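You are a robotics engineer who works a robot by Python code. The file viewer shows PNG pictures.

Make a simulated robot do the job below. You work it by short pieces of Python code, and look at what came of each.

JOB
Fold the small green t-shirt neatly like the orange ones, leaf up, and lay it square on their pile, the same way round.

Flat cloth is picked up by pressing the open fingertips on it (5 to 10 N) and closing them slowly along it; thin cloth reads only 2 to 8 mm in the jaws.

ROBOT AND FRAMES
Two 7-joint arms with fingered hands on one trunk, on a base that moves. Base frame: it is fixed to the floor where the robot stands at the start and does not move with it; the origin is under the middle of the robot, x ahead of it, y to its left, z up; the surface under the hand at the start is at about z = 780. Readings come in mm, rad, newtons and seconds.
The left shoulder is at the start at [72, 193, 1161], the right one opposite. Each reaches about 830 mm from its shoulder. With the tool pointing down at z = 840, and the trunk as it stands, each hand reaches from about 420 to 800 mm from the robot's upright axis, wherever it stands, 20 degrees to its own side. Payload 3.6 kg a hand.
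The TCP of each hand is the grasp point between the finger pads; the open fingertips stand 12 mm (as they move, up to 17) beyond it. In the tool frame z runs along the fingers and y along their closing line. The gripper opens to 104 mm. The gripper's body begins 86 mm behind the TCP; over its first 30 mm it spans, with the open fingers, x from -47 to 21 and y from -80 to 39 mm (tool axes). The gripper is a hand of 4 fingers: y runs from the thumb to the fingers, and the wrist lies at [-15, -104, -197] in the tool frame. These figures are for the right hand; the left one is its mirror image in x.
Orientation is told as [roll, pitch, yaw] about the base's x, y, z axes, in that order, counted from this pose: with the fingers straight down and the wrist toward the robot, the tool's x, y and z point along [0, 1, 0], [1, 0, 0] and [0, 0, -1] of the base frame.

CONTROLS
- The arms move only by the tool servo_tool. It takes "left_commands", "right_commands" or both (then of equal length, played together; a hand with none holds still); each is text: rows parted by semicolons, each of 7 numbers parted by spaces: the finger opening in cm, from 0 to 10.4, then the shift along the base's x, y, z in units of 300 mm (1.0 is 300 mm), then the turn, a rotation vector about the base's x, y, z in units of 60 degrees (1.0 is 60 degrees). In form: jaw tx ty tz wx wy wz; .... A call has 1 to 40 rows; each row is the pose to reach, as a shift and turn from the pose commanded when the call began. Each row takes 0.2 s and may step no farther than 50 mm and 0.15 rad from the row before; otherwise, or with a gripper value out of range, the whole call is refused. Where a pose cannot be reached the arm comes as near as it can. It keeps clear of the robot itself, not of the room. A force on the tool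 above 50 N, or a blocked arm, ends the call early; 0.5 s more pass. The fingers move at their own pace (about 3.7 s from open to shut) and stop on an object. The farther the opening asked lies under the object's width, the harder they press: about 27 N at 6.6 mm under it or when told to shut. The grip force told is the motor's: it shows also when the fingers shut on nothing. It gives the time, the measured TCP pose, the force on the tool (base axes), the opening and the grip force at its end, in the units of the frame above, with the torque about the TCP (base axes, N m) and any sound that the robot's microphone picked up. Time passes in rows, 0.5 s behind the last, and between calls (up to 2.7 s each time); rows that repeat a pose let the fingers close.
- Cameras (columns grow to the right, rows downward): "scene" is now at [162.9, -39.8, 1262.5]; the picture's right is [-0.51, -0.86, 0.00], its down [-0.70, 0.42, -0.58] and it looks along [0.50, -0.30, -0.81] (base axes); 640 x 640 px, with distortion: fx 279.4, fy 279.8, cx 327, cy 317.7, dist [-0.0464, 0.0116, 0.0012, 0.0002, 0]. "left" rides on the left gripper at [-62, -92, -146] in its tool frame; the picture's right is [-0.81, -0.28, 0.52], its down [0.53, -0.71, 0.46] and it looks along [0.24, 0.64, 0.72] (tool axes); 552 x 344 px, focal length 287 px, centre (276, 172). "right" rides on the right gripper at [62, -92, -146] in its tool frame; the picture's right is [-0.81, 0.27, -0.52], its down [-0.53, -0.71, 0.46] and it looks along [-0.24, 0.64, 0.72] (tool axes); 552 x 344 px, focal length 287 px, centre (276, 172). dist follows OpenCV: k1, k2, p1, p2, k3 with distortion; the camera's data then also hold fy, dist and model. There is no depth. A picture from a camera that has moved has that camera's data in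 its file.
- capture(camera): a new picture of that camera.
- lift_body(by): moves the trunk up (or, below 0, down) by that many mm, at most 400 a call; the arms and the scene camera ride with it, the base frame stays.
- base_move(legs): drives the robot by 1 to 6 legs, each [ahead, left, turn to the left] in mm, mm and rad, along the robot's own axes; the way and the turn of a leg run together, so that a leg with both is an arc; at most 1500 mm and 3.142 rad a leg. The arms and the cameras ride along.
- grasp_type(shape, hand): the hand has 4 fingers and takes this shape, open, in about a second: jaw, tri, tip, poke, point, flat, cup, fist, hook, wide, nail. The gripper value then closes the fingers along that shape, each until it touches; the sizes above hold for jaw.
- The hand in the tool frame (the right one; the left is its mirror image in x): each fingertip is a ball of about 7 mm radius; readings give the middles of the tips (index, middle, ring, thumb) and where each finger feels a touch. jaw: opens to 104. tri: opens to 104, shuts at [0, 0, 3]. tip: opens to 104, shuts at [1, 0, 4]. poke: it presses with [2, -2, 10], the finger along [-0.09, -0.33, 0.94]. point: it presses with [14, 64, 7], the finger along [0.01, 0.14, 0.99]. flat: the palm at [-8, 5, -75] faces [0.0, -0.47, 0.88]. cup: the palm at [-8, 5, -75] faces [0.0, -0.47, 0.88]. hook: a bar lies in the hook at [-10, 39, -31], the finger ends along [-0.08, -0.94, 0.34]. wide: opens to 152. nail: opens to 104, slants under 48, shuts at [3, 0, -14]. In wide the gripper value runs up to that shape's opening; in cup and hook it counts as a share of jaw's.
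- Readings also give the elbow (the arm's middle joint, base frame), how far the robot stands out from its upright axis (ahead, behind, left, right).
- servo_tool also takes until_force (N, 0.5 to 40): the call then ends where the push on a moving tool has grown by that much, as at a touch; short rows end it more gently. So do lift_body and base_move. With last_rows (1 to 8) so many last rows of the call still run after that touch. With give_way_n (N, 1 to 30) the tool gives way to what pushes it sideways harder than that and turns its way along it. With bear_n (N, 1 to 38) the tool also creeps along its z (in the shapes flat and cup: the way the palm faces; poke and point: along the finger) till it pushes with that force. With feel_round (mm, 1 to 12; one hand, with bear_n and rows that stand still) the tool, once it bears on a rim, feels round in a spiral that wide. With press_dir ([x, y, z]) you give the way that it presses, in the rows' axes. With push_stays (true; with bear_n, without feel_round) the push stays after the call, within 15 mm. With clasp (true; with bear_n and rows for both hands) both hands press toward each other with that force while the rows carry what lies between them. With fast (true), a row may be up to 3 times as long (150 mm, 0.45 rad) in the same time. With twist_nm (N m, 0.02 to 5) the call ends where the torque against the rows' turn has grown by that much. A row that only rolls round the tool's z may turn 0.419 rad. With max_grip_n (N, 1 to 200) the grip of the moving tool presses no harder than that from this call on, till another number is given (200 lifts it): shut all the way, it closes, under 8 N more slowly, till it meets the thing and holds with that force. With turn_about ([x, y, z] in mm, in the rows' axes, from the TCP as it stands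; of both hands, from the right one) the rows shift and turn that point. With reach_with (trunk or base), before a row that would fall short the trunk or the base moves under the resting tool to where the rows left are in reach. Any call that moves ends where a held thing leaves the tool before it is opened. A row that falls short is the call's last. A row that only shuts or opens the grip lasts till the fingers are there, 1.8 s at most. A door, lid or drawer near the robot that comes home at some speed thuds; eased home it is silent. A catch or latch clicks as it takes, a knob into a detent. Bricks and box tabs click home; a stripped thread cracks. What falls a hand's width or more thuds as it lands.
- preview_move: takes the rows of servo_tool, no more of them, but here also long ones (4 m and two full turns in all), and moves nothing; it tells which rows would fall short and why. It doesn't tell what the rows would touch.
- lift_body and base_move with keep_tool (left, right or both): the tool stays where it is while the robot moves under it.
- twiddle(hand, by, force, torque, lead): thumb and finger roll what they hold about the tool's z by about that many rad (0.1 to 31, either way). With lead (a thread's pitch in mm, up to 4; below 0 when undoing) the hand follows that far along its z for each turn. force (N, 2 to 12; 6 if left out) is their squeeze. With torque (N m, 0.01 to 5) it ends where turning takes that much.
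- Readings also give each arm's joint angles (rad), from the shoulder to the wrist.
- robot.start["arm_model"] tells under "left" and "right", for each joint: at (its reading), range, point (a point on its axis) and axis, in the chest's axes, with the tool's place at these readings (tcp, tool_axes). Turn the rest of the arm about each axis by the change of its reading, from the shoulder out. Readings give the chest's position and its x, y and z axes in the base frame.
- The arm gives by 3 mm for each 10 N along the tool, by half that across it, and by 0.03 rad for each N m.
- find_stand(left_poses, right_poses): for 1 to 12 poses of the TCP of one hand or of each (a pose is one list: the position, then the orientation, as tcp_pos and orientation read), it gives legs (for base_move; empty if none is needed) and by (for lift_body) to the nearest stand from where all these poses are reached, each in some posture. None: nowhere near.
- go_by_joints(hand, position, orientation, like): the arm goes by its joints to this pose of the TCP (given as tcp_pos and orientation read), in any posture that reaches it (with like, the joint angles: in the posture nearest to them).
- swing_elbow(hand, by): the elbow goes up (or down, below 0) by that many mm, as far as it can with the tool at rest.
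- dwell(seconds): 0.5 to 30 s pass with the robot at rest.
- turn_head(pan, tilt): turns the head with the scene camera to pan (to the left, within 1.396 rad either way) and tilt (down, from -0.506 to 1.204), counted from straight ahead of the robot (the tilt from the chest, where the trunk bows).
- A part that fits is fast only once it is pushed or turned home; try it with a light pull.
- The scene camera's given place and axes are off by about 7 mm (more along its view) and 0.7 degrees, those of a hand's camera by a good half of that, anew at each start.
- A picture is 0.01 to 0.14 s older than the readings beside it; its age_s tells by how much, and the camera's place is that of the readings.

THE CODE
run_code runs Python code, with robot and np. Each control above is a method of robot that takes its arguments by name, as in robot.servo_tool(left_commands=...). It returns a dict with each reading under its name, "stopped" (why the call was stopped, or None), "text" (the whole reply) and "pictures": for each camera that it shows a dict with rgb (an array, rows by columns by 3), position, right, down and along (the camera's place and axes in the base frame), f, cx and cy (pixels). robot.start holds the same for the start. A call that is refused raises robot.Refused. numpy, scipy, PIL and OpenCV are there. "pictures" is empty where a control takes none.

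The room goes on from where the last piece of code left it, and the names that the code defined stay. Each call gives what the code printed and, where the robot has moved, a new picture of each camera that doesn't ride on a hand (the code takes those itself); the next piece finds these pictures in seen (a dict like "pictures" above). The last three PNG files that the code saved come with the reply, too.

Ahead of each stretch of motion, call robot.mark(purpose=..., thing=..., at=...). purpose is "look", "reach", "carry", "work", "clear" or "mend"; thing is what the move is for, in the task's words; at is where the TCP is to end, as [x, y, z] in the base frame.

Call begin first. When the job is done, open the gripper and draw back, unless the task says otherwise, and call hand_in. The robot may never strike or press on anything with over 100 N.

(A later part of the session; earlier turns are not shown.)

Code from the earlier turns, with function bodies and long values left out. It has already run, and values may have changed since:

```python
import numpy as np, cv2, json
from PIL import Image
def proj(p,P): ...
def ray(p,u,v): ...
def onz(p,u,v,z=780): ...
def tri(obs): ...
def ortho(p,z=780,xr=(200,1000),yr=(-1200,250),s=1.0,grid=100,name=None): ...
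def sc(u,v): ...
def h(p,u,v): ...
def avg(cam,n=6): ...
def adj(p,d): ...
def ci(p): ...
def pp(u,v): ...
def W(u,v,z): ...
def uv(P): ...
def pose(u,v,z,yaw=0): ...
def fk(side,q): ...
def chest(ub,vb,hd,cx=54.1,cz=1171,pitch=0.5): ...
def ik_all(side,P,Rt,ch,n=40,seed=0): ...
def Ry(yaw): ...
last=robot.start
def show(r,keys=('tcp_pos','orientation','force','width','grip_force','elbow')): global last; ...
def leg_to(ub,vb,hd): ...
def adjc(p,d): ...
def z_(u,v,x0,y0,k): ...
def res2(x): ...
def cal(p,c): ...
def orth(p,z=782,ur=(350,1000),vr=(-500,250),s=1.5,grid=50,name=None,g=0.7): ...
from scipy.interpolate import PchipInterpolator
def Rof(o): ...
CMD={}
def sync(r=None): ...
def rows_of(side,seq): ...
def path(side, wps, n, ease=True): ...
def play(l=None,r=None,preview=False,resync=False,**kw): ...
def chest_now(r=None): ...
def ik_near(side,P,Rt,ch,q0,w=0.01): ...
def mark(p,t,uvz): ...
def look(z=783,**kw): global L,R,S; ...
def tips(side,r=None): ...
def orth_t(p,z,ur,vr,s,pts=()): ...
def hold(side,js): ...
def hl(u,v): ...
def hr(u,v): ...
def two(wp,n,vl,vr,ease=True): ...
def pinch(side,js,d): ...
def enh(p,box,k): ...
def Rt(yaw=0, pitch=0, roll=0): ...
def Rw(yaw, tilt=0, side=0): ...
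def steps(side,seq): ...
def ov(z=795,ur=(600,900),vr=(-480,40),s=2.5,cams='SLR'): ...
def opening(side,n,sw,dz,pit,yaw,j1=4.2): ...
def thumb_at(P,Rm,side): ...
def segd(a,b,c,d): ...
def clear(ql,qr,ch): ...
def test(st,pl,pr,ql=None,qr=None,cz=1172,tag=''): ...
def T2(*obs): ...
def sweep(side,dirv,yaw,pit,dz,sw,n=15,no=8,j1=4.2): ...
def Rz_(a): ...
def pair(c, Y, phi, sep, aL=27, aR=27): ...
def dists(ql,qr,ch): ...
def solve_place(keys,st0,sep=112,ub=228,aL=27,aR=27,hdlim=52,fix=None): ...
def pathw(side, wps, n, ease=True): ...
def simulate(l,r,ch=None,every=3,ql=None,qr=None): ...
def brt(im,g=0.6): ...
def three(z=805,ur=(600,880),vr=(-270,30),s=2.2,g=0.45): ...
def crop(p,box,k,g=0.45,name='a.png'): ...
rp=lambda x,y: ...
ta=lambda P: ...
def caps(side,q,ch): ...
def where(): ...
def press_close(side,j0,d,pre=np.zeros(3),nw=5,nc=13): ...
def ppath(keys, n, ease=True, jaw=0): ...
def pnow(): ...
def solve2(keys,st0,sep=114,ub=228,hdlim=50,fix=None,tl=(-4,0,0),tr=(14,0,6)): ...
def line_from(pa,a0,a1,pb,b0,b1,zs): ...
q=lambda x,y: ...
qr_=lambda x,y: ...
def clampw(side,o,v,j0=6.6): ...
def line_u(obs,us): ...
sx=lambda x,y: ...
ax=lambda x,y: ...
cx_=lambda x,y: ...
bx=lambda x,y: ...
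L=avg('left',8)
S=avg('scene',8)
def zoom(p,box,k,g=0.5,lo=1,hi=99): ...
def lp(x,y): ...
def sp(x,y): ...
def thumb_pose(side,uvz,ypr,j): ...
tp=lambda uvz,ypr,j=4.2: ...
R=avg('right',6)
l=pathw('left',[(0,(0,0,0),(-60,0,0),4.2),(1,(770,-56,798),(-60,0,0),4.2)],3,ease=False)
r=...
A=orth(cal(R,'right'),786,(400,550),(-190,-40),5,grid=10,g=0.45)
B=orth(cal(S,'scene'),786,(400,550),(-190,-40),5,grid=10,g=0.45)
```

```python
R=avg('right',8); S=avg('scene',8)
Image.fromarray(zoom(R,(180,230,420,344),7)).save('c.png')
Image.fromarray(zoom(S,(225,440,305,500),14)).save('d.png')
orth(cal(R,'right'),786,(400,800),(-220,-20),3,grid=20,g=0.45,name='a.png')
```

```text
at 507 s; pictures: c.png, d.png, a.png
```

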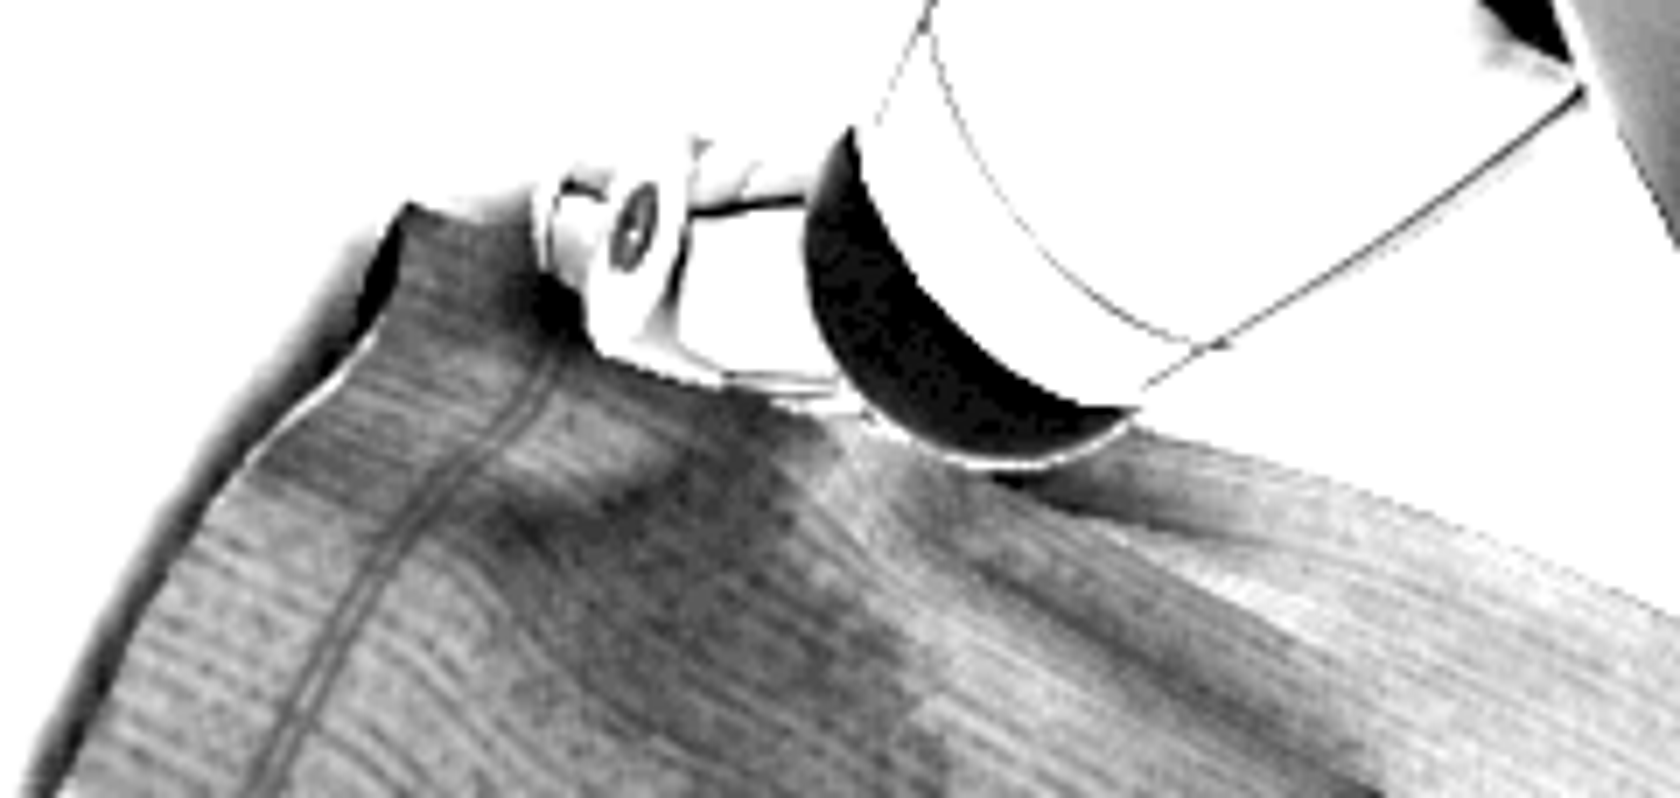

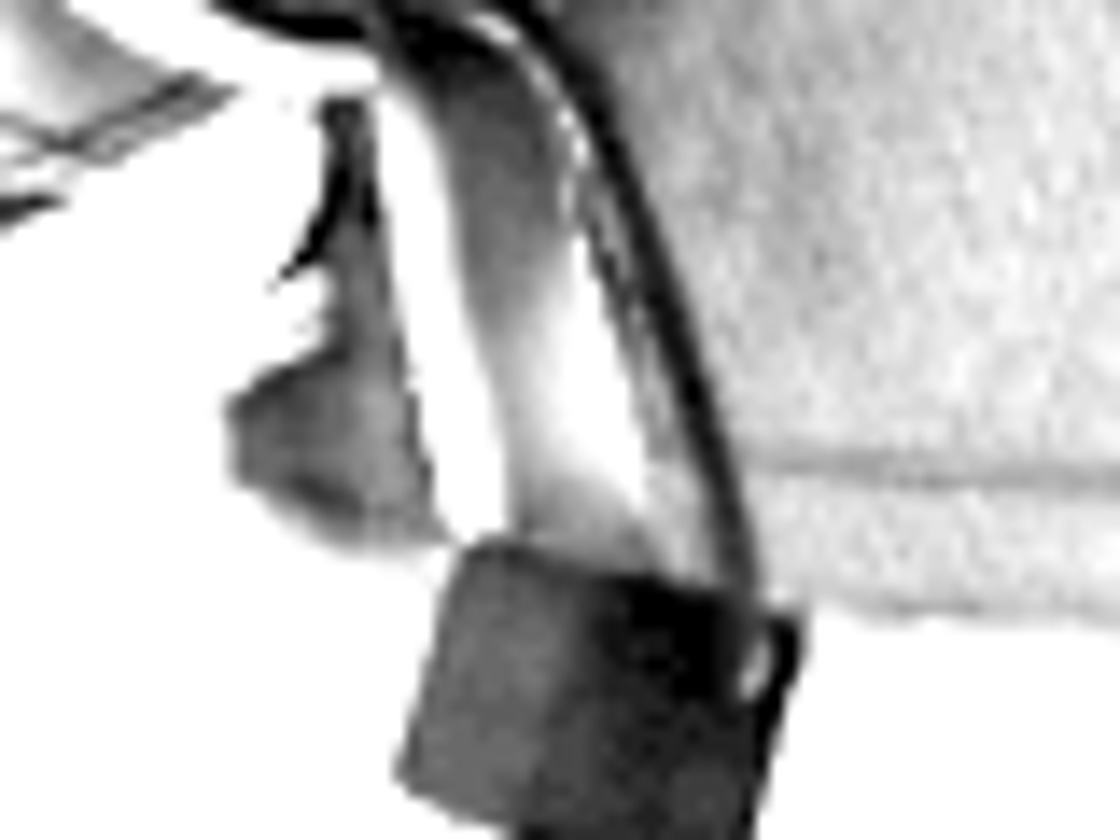

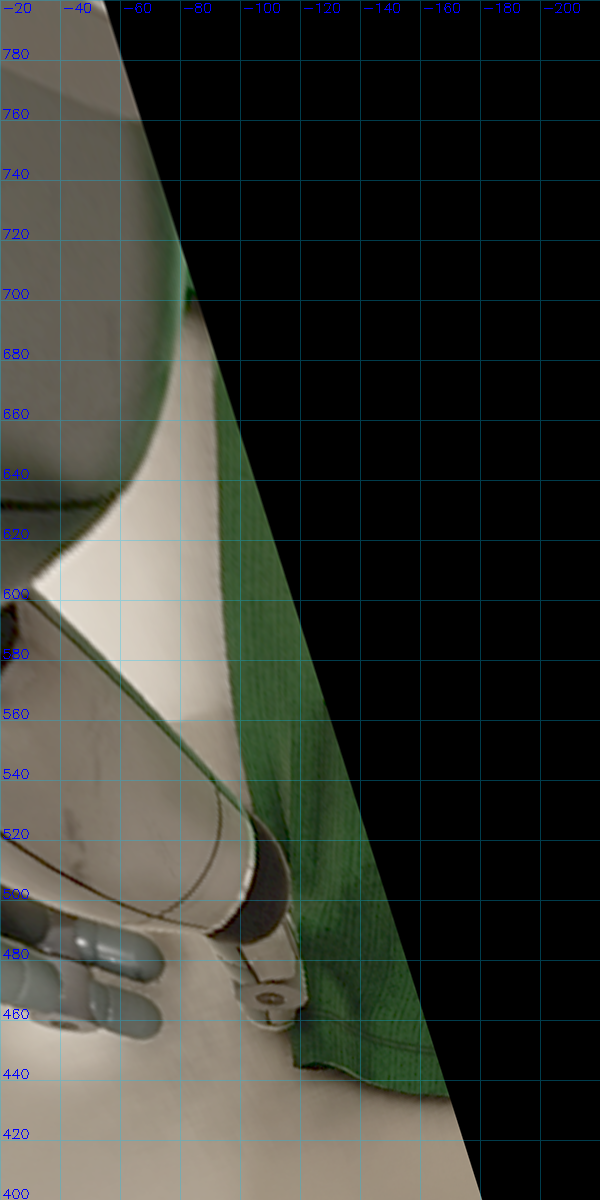

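```python
r=pathw('right',[(0,(0,0,0),(88,0,0),2.6),(0.7,(522,-112,818),(92,0,0),3.2),(1,(524,-113,808),(92,0,0),3.2)],6)
simulate(hold('left',[0]*6),r,every=5)
mark('reach','side seam of the green t-shirt',(524,-113,808))
play(None,r); look()
A=orth(cal(R,'right'),786,(420,620),(-200,-50),4.5,grid=10,g=0.45); B=orth(cal(L,'left'),786,(560,760),(-200,-50),4.5,grid=10,g=0.45)
Image.fromarray(np.hstack([A,B])).save('a.png'); print(tips('right').round())
Image.fromarray(zoom(R,(140,150,420,344),5)).save('c.png')
```

```text
0 0.0 [ 1.7  0.7 -1.4  1.   1.9 -0.9 -0.9] 0.0 [ 1.4  0.2 -1.5  1.9  0.9 -1.1  0.1] arm-arm 144 fore/palm vl 161 vr -551 umax 831 zmin 898
5 0.0 [ 1.7  0.7 -1.4  1.   1.9 -0.9 -0.9] 0.0 [ 1.5  0.3 -1.4  1.8  1.1 -1.  -0.2] arm-arm 119 cam/palm vl 161 vr -556 umax 831 zmin 898
t 508.8 stopped None
left uvz [778.1 -69.3 792.9] ori [0.002, -0.004, -1.29] F [-2.1, 0.4, 6.5] w 3.5 g 26.8 elb [ 469.  106. 1064.] q [1.66, 0.663, -1.405, 1.038, 1.854, -0.866, -0.916]
right uvz [ 524.3 -114.1  805.3] ori [0.004, 0.005, 1.361] F [-0.1, 0.3, -0.2] w 32.2 g 0.2 elb [ 485. -500.  997.] q [1.487, 0.257, -1.443, 1.768, 1.122, -1.012, -0.175]
robot x, y, heading [89.8, -284.2, -0.246]; stands out [680.0, 260.0, 430.0, 300.0]; chest position [139.5, -298.8, 1173.4]; 
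[[ 517.  -91.  802.]
 [ 535.  -90.  802.]
 [ 552.  -90.  804.]
 [ 525. -138.  803.]]
at 512 s; pictures: scene, s.png, a.png, c.png
```

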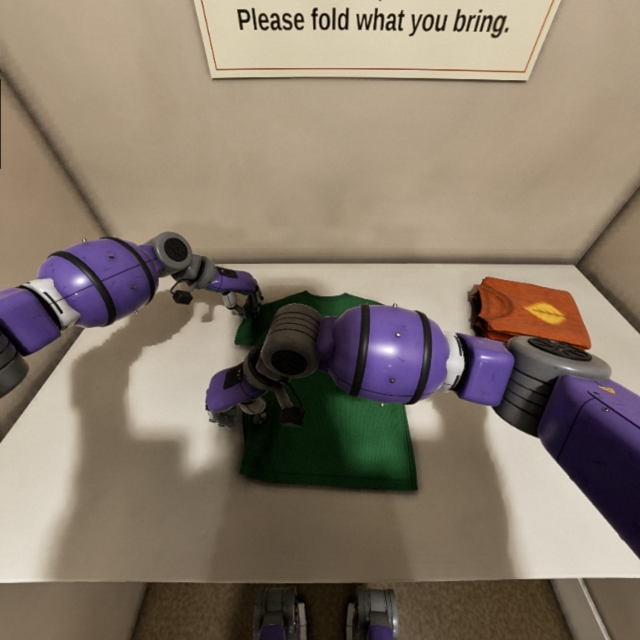

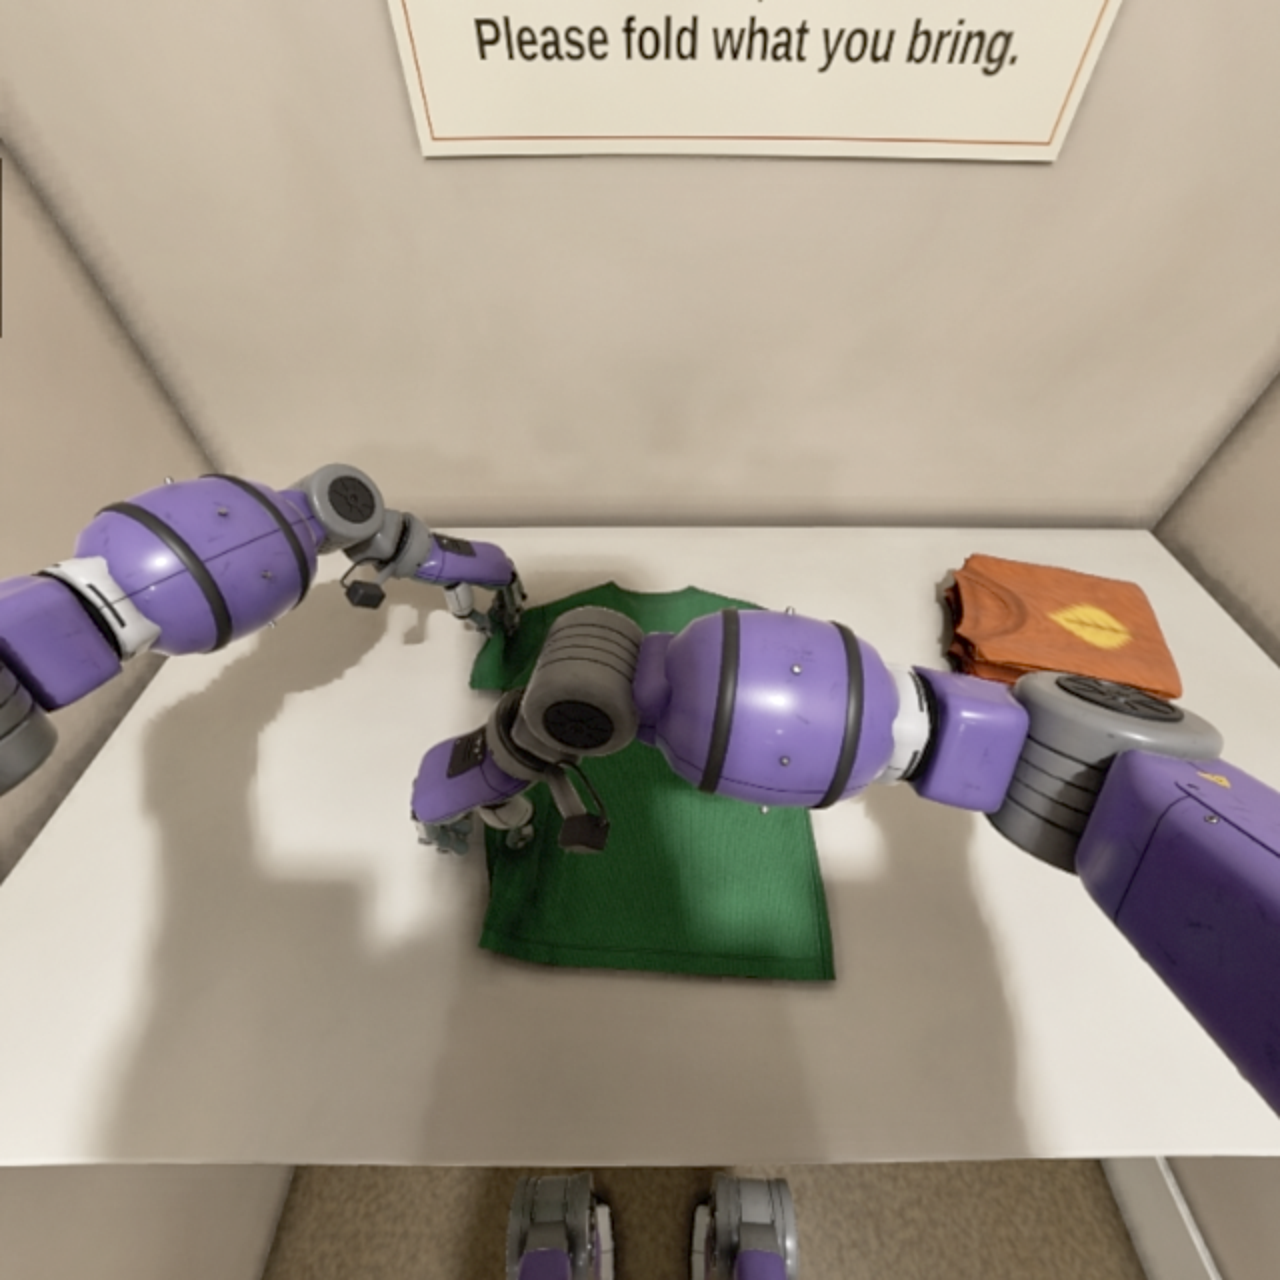

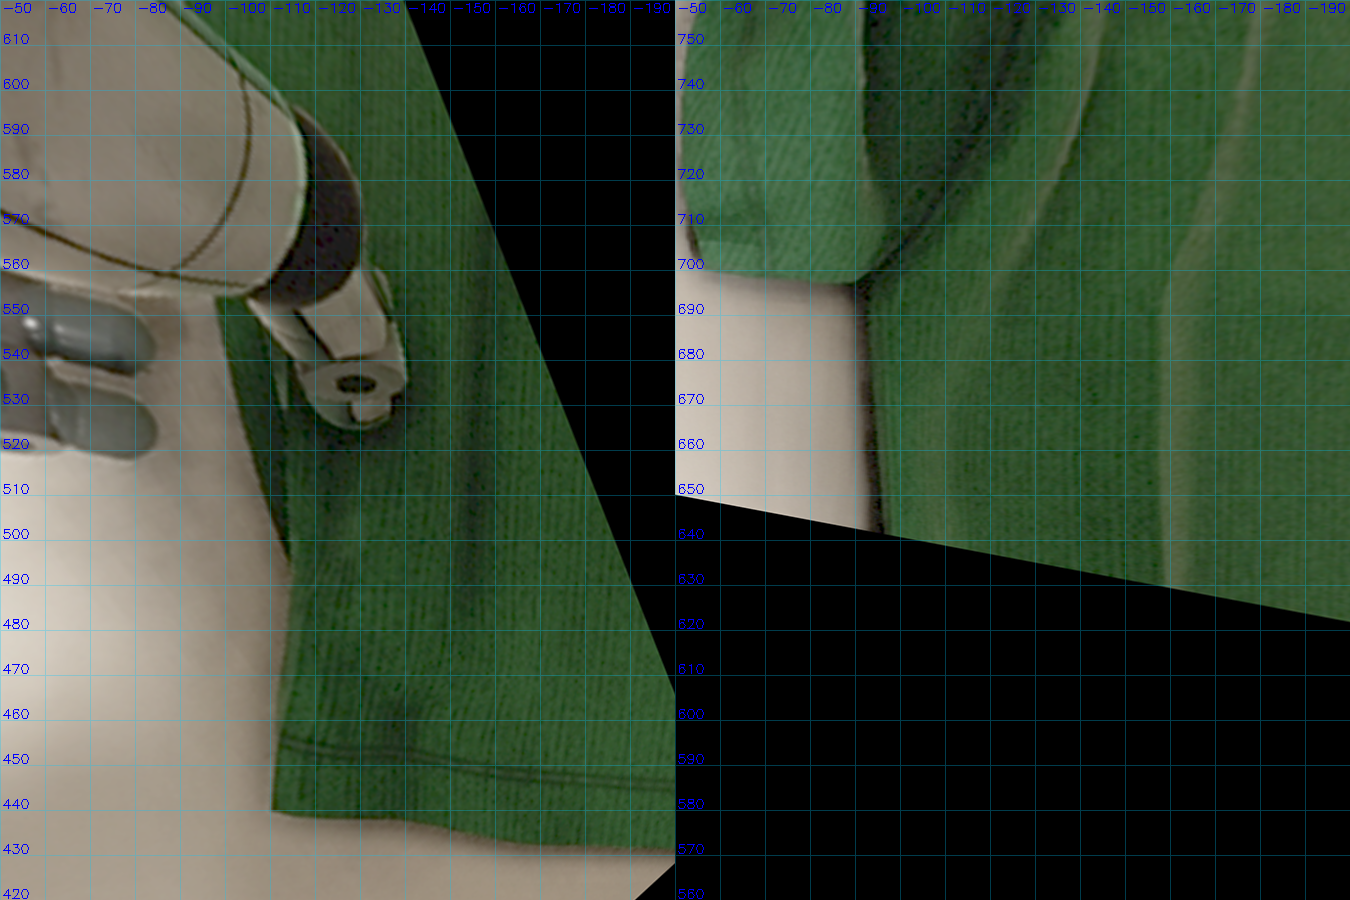

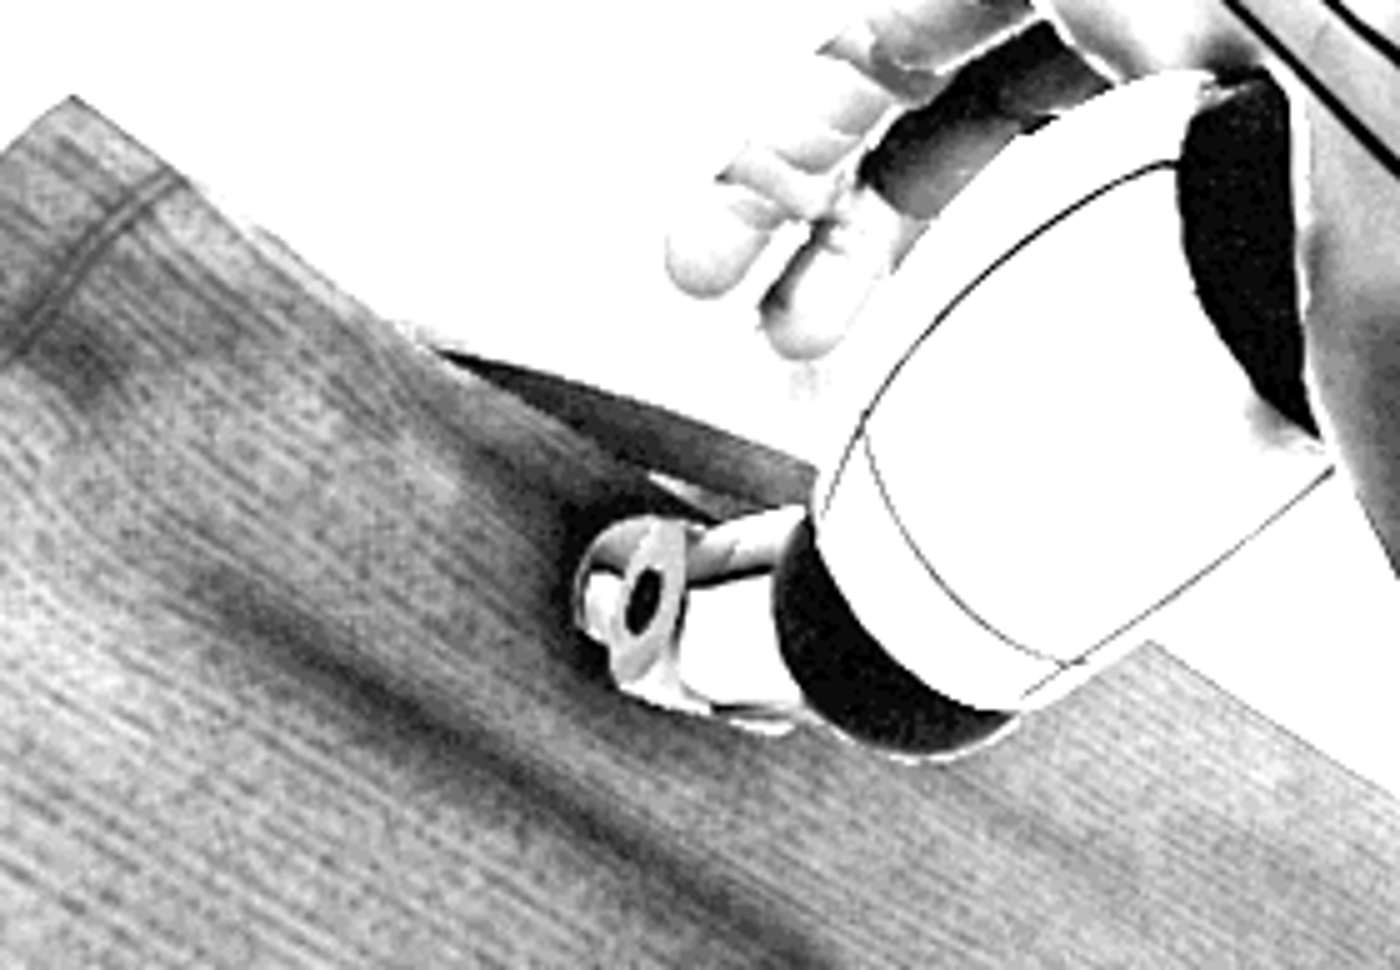

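```python
r=pathw('right',[(0,(0,0,0),(92,0,0),3.2),(1,(518,-107,797),(94,0,0),3.2)],3,ease=False)
play(None,r)
play(None,press_close('right',3.2,-25,nw=3,nc=9),bear_n=6,resync=False)
CMD['right']=(np.array(last['right_tcp_pos']),CMD['right'][1])
look(); print(tips('right').round())
Image.fromarray(zoom(R,(140,150,420,344),5)).save('c.png')
orth(cal(S,'scene'),785,(380,920),(-540,0),2.2,g=0.45,name='o.png')
```

```text
t 515.8 stopped None
left uvz [778.  -69.3 793. ] ori [0.002, -0.004, -1.29] F [-2.1, 0.3, 6.3] w 3.5 g 26.8 elb [ 469.  106. 1064.] q [1.66, 0.663, -1.405, 1.038, 1.854, -0.866, -0.916]
right uvz [ 517.5 -107.8  794.2] ori [0.0, 0.003, 1.4] F [0.1, 0.3, 0.2] w 32.2 g 0.1 elb [ 484. -493.  992.] q [1.471, 0.236, -1.463, 1.742, 1.126, -0.995, -0.222]
robot x, y, heading [89.8, -284.2, -0.246]; stands out [680.0, 260.0, 430.0, 290.0]; chest position [139.5, -298.8, 1173.4]; 
t 519.1 stopped None
left uvz [777.9 -69.2 793. ] ori [0.002, -0.004, -1.29] F [-1.8, 0.3, 5.7] w 3.5 g 26.8 elb [ 470.  105. 1064.] q [1.66, 0.663, -1.405, 1.038, 1.854, -0.866, -0.916]
right uvz [ 519.  -131.8  791.5] ori [0.002, -0.002, 1.401] F [-1.7, 1.4, 7.7] w 6.7 g 26.7 elb [ 478. -517.  992.] q [1.459, 0.311, -1.454, 1.789, 1.147, -0.983, -0.257]
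robot x, y, heading [89.8, -284.2, -0.246]; stands out [680.0, 260.0, 430.0, 320.0]; chest position [139.1, -298.7, 1173.4]; 
[[ 516. -121.  789.]
 [ 531. -122.  789.]
 [ 546. -123.  791.]
 [ 521. -138.  790.]]
at 520 s; pictures: scene, s.png, c.png, o.png
```

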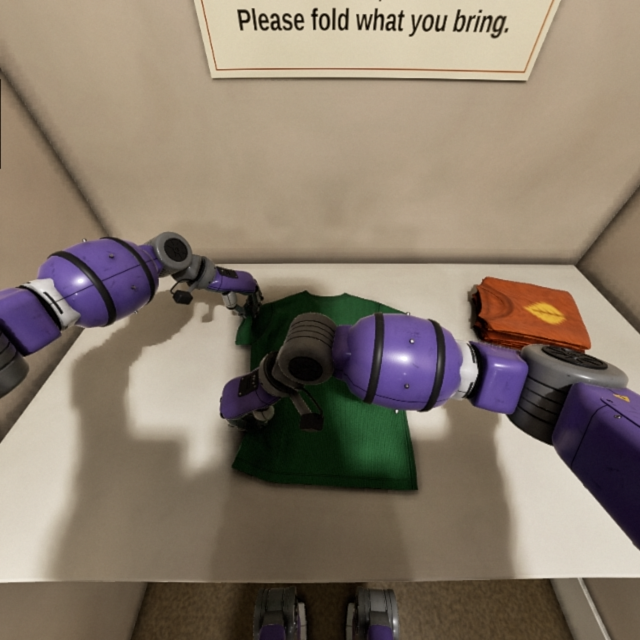

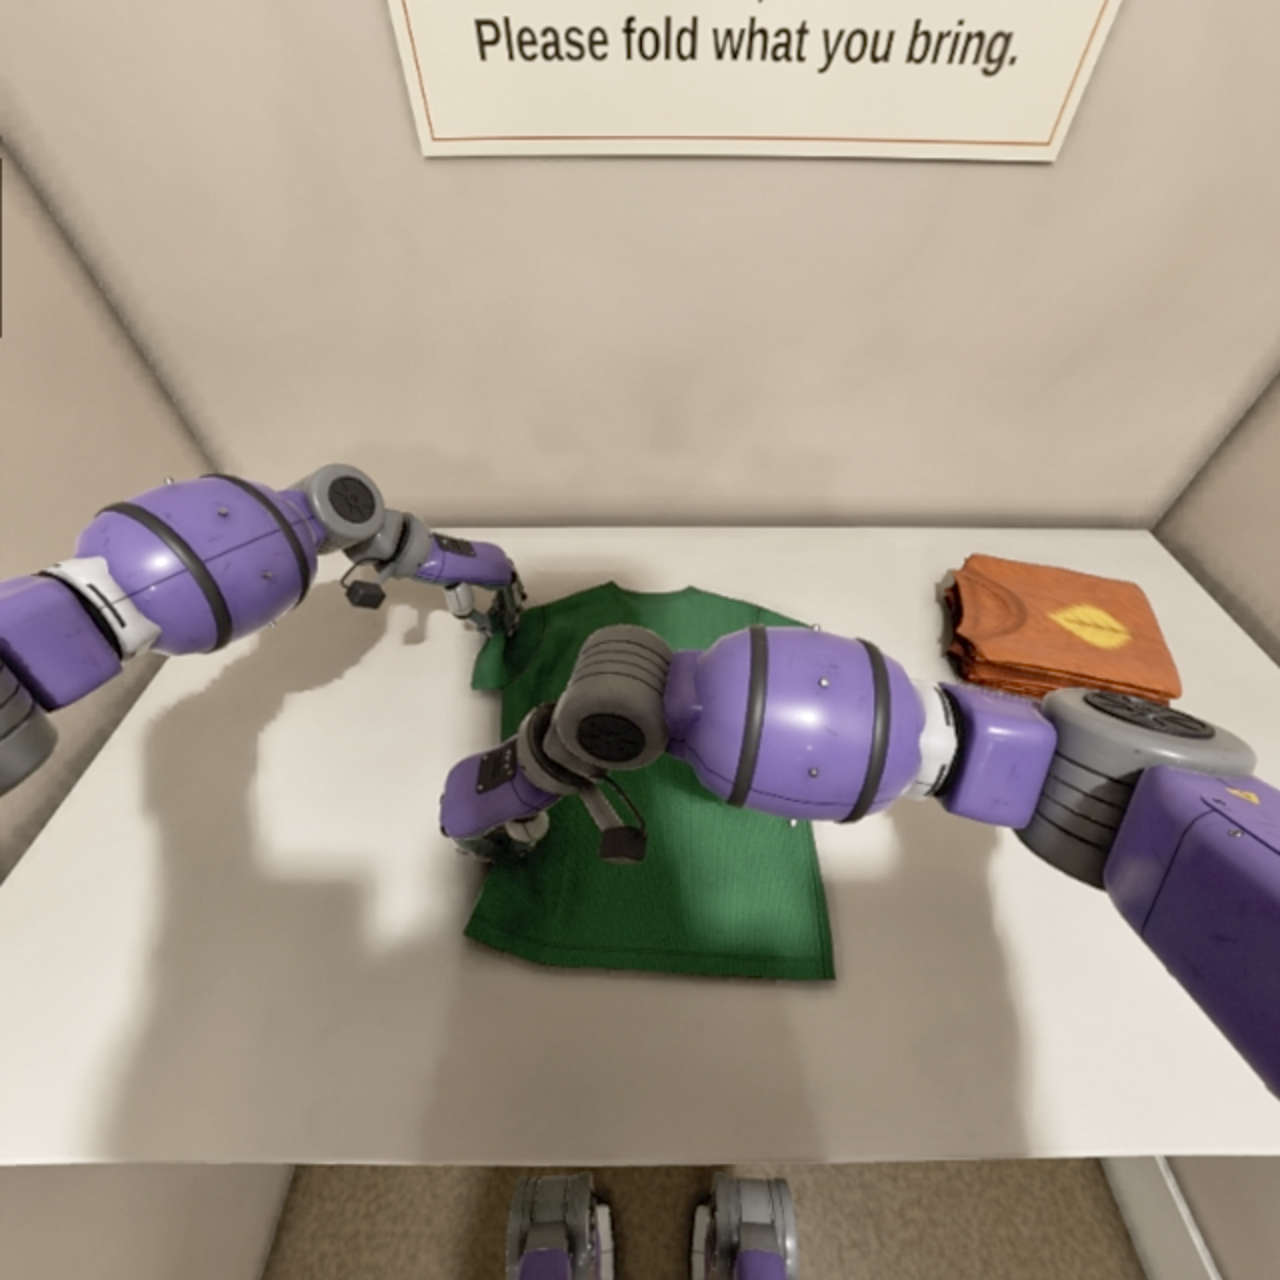

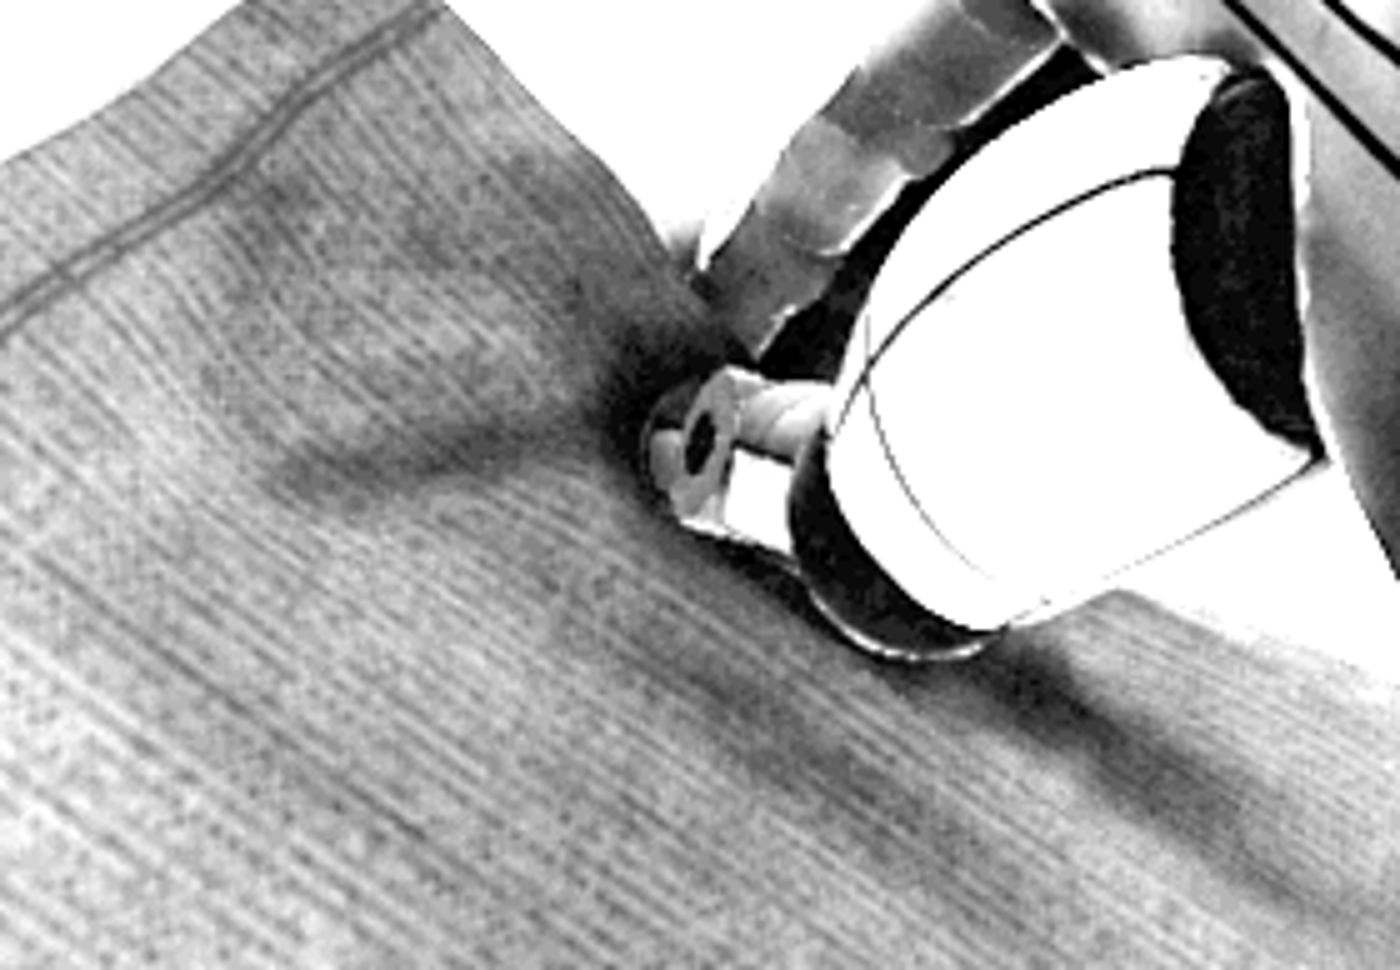

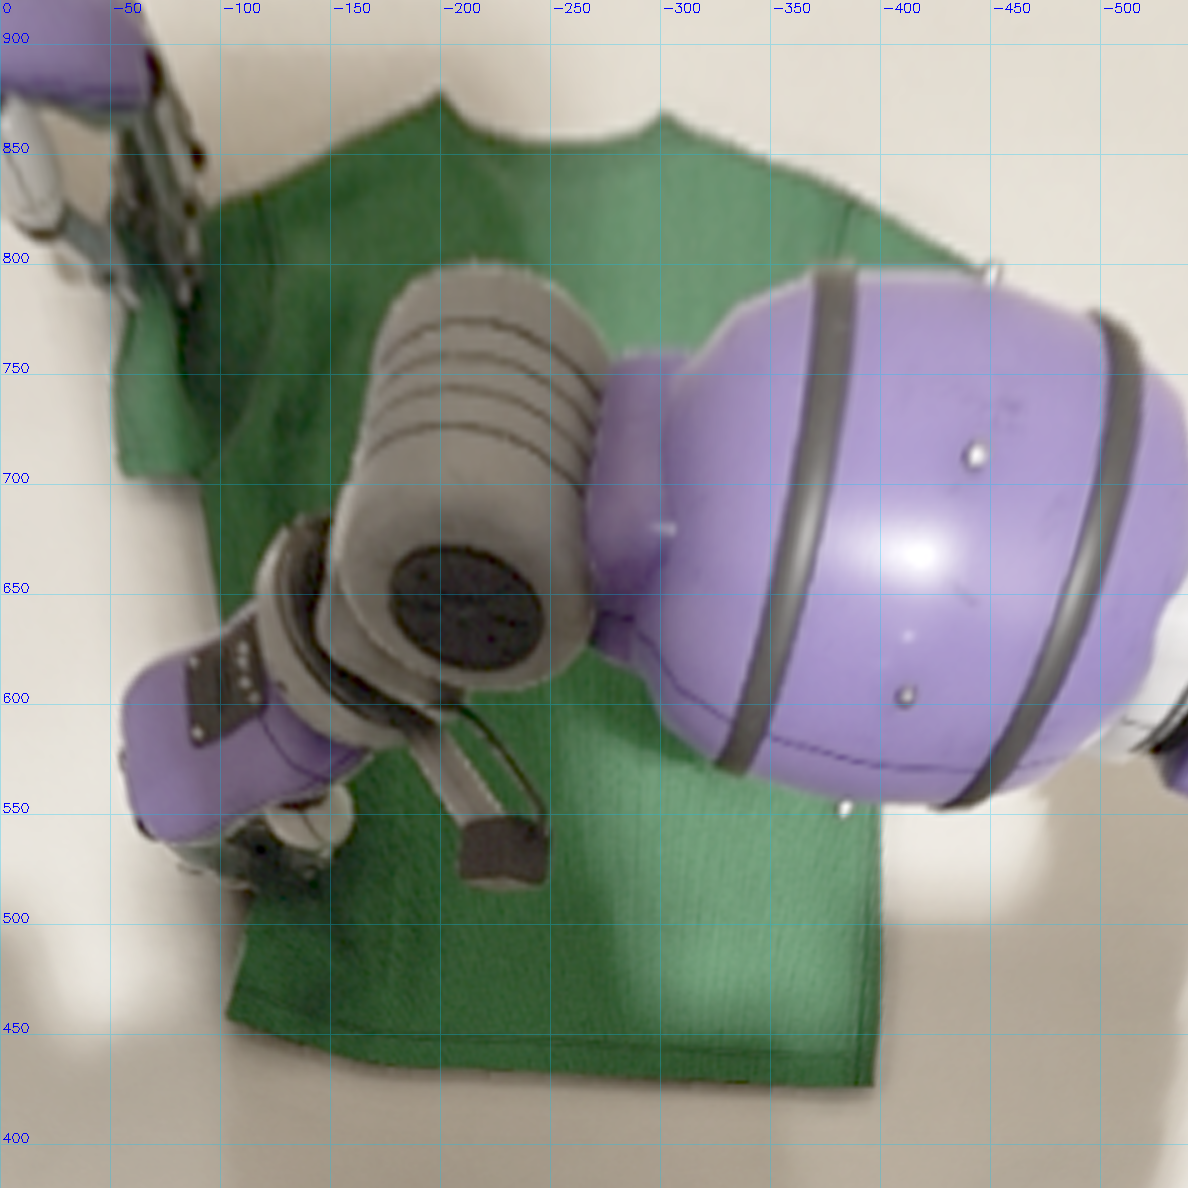

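```python
def arc(side,hv,r0,r1,h,z0,z1,u1,ypr,n,thmax=180):
    p0=uv(CMD[side][0]); s=np.arange(1,n+1)/n; s=0.5*s+0.5*(3*s**2-2*s**3); f=PchipInterpolator([0,0.5,1],np.array(ypr,float)); out=[]
    for k in s:
        th=np.pi*k; c=np.cos(th); v=hv+(r0*c if c>0 else r1*c)
        out.append((W(p0[0]+(u1-p0[0])*k,v,p0[2]+(z1-p0[2])*k+h*np.sin(th)),Rt(*f(k)),0))
    return out
l=arc('left',-155,86,80,62,793,824,775,[(-60,0,0),(-90,-12,22),(-113,-30,12)],22)
r=arc('right',-154,22,28,22,792,815,522,[(94,0,0),(92,22,0),(90,44,0)],22)
print(steps('left',l),steps('right',r)); simulate(l,r); play(l,r,preview=True)
```

```text
(np.float64(15.493106239801065), 0.07404991924219191) (np.float64(5.06286221188611), 0.04374071611454865)
0 0.0 [ 1.7  0.7 -1.4  1.1  1.8 -0.9 -0.9] 0.0 [ 1.5  0.3 -1.4  1.8  1.1 -1.  -0.3] arm-arm 139 cam/palm vl 163 vr -576 umax 831 zmin 898
3 0.0 [ 1.7  0.7 -1.5  1.2  1.7 -0.9 -0.9] 0.0 [ 1.4  0.4 -1.4  1.8  1.2 -0.9 -0.3] arm-arm 137 cam/palm vl 173 vr -592 umax 828 zmin 901
6 0.0 [ 1.8  0.7 -1.5  1.3  1.6 -0.9 -0.9] 0.0 [ 1.4  0.5 -1.4  1.9  1.2 -0.8 -0.4] arm-arm 134 cam/palm vl 173 vr -614 umax 824 zmin 902
9 0.0 [ 1.8  0.6 -1.5  1.4  1.5 -0.9 -1. ] 0.0 [ 1.3  0.5 -1.3  1.9  1.4 -0.7 -0.5] arm-arm 133 cam/palm vl 155 vr -639 umax 819 zmin 896
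12 0.0 [ 1.9  0.5 -1.5  1.3  1.5 -1.  -1.1] 0.0 [ 1.2  0.6 -1.3  1.9  1.5 -0.6 -0.8] arm-arm 137 cam/palm vl 118 vr -661 umax 815 zmin 883
15 0.0 [ 1.9  0.4 -1.6  1.2  1.5 -1.  -1.2] 0.0 [ 1.1  0.6 -1.2  1.9  1.8 -0.6 -1.1] arm-arm 135 palm/palm vl 76 vr -671 umax 811 zmin 863
18 0.0 [ 1.9  0.2 -1.6  1.1  1.5 -1.1 -1.2] 0.0 [ 1.   0.6 -1.1  1.8  2.  -0.6 -1.3] arm-arm 134 palm/palm vl 37 vr -669 umax 808 zmin 843
21 0.0 [ 1.9  0.1 -1.6  0.9  1.5 -1.2 -1.3] 0.0 [ 0.9  0.6 -1.   1.8  2.1 -0.7 -1.5] arm-arm 135 palm/palm vl 7 vr -663 umax 807 zmin 828
every row is in reach
left fingertips at the last pose, as now bent (base frame): [[688.0, -416.0, 812.0], [701.0, -426.0, 817.0], [714.0, -435.0, 823.0], [697.0, -412.0, 822.0]]
right fingertips at the last pose, as now bent (base frame): [[464.0, -293.0, 817.0], [477.0, -298.0, 815.0], [492.0, -306.0, 814.0], [464.0, -306.0, 807.0]]
at 520 s; pictures: scene
```

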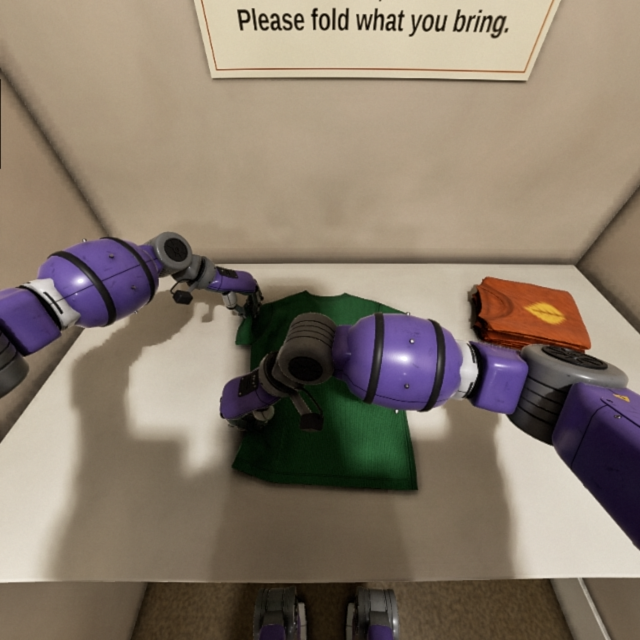

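```python
mark('work','left side of the green t-shirt',uv(l[-1][0]))
play(l,r); look()
orth(cal(S,'scene'),790,(380,920),(-540,0),2.2,g=0.45,name='o.png')
g=0.45; Image.fromarray(np.hstack([brt(L['rgb'],g),brt(R['rgb'],g)])).resize((1932,602),Image.BICUBIC).save('h.png')
```

```text
t 524.9 stopped None
left uvz [ 774.5 -234.9  821.6] ori [0.208, 0.531, -2.217] F [-1.3, -0.3, 0.1] w 3.2 g 27.0 elb [ 532.  -49. 1102.] q [1.876, 0.143, -1.649, 0.939, 1.529, -1.175, -1.292]
right uvz [ 523.  -182.8  811.5] ori [0.009, -0.759, 1.328] F [-0.1, 1.3, 0.8] w 0.3 g 26.9 elb [ 351. -610.  927.] q [0.927, 0.618, -1.014, 1.77, 2.084, -0.66, -1.473]
robot x, y, heading [89.8, -284.3, -0.246]; stands out [650.0, 260.0, 280.0, 430.0]; chest position [140.2, -298.8, 1173.7];
at 528 s; pictures: scene, s.png, o.png, h.png
```

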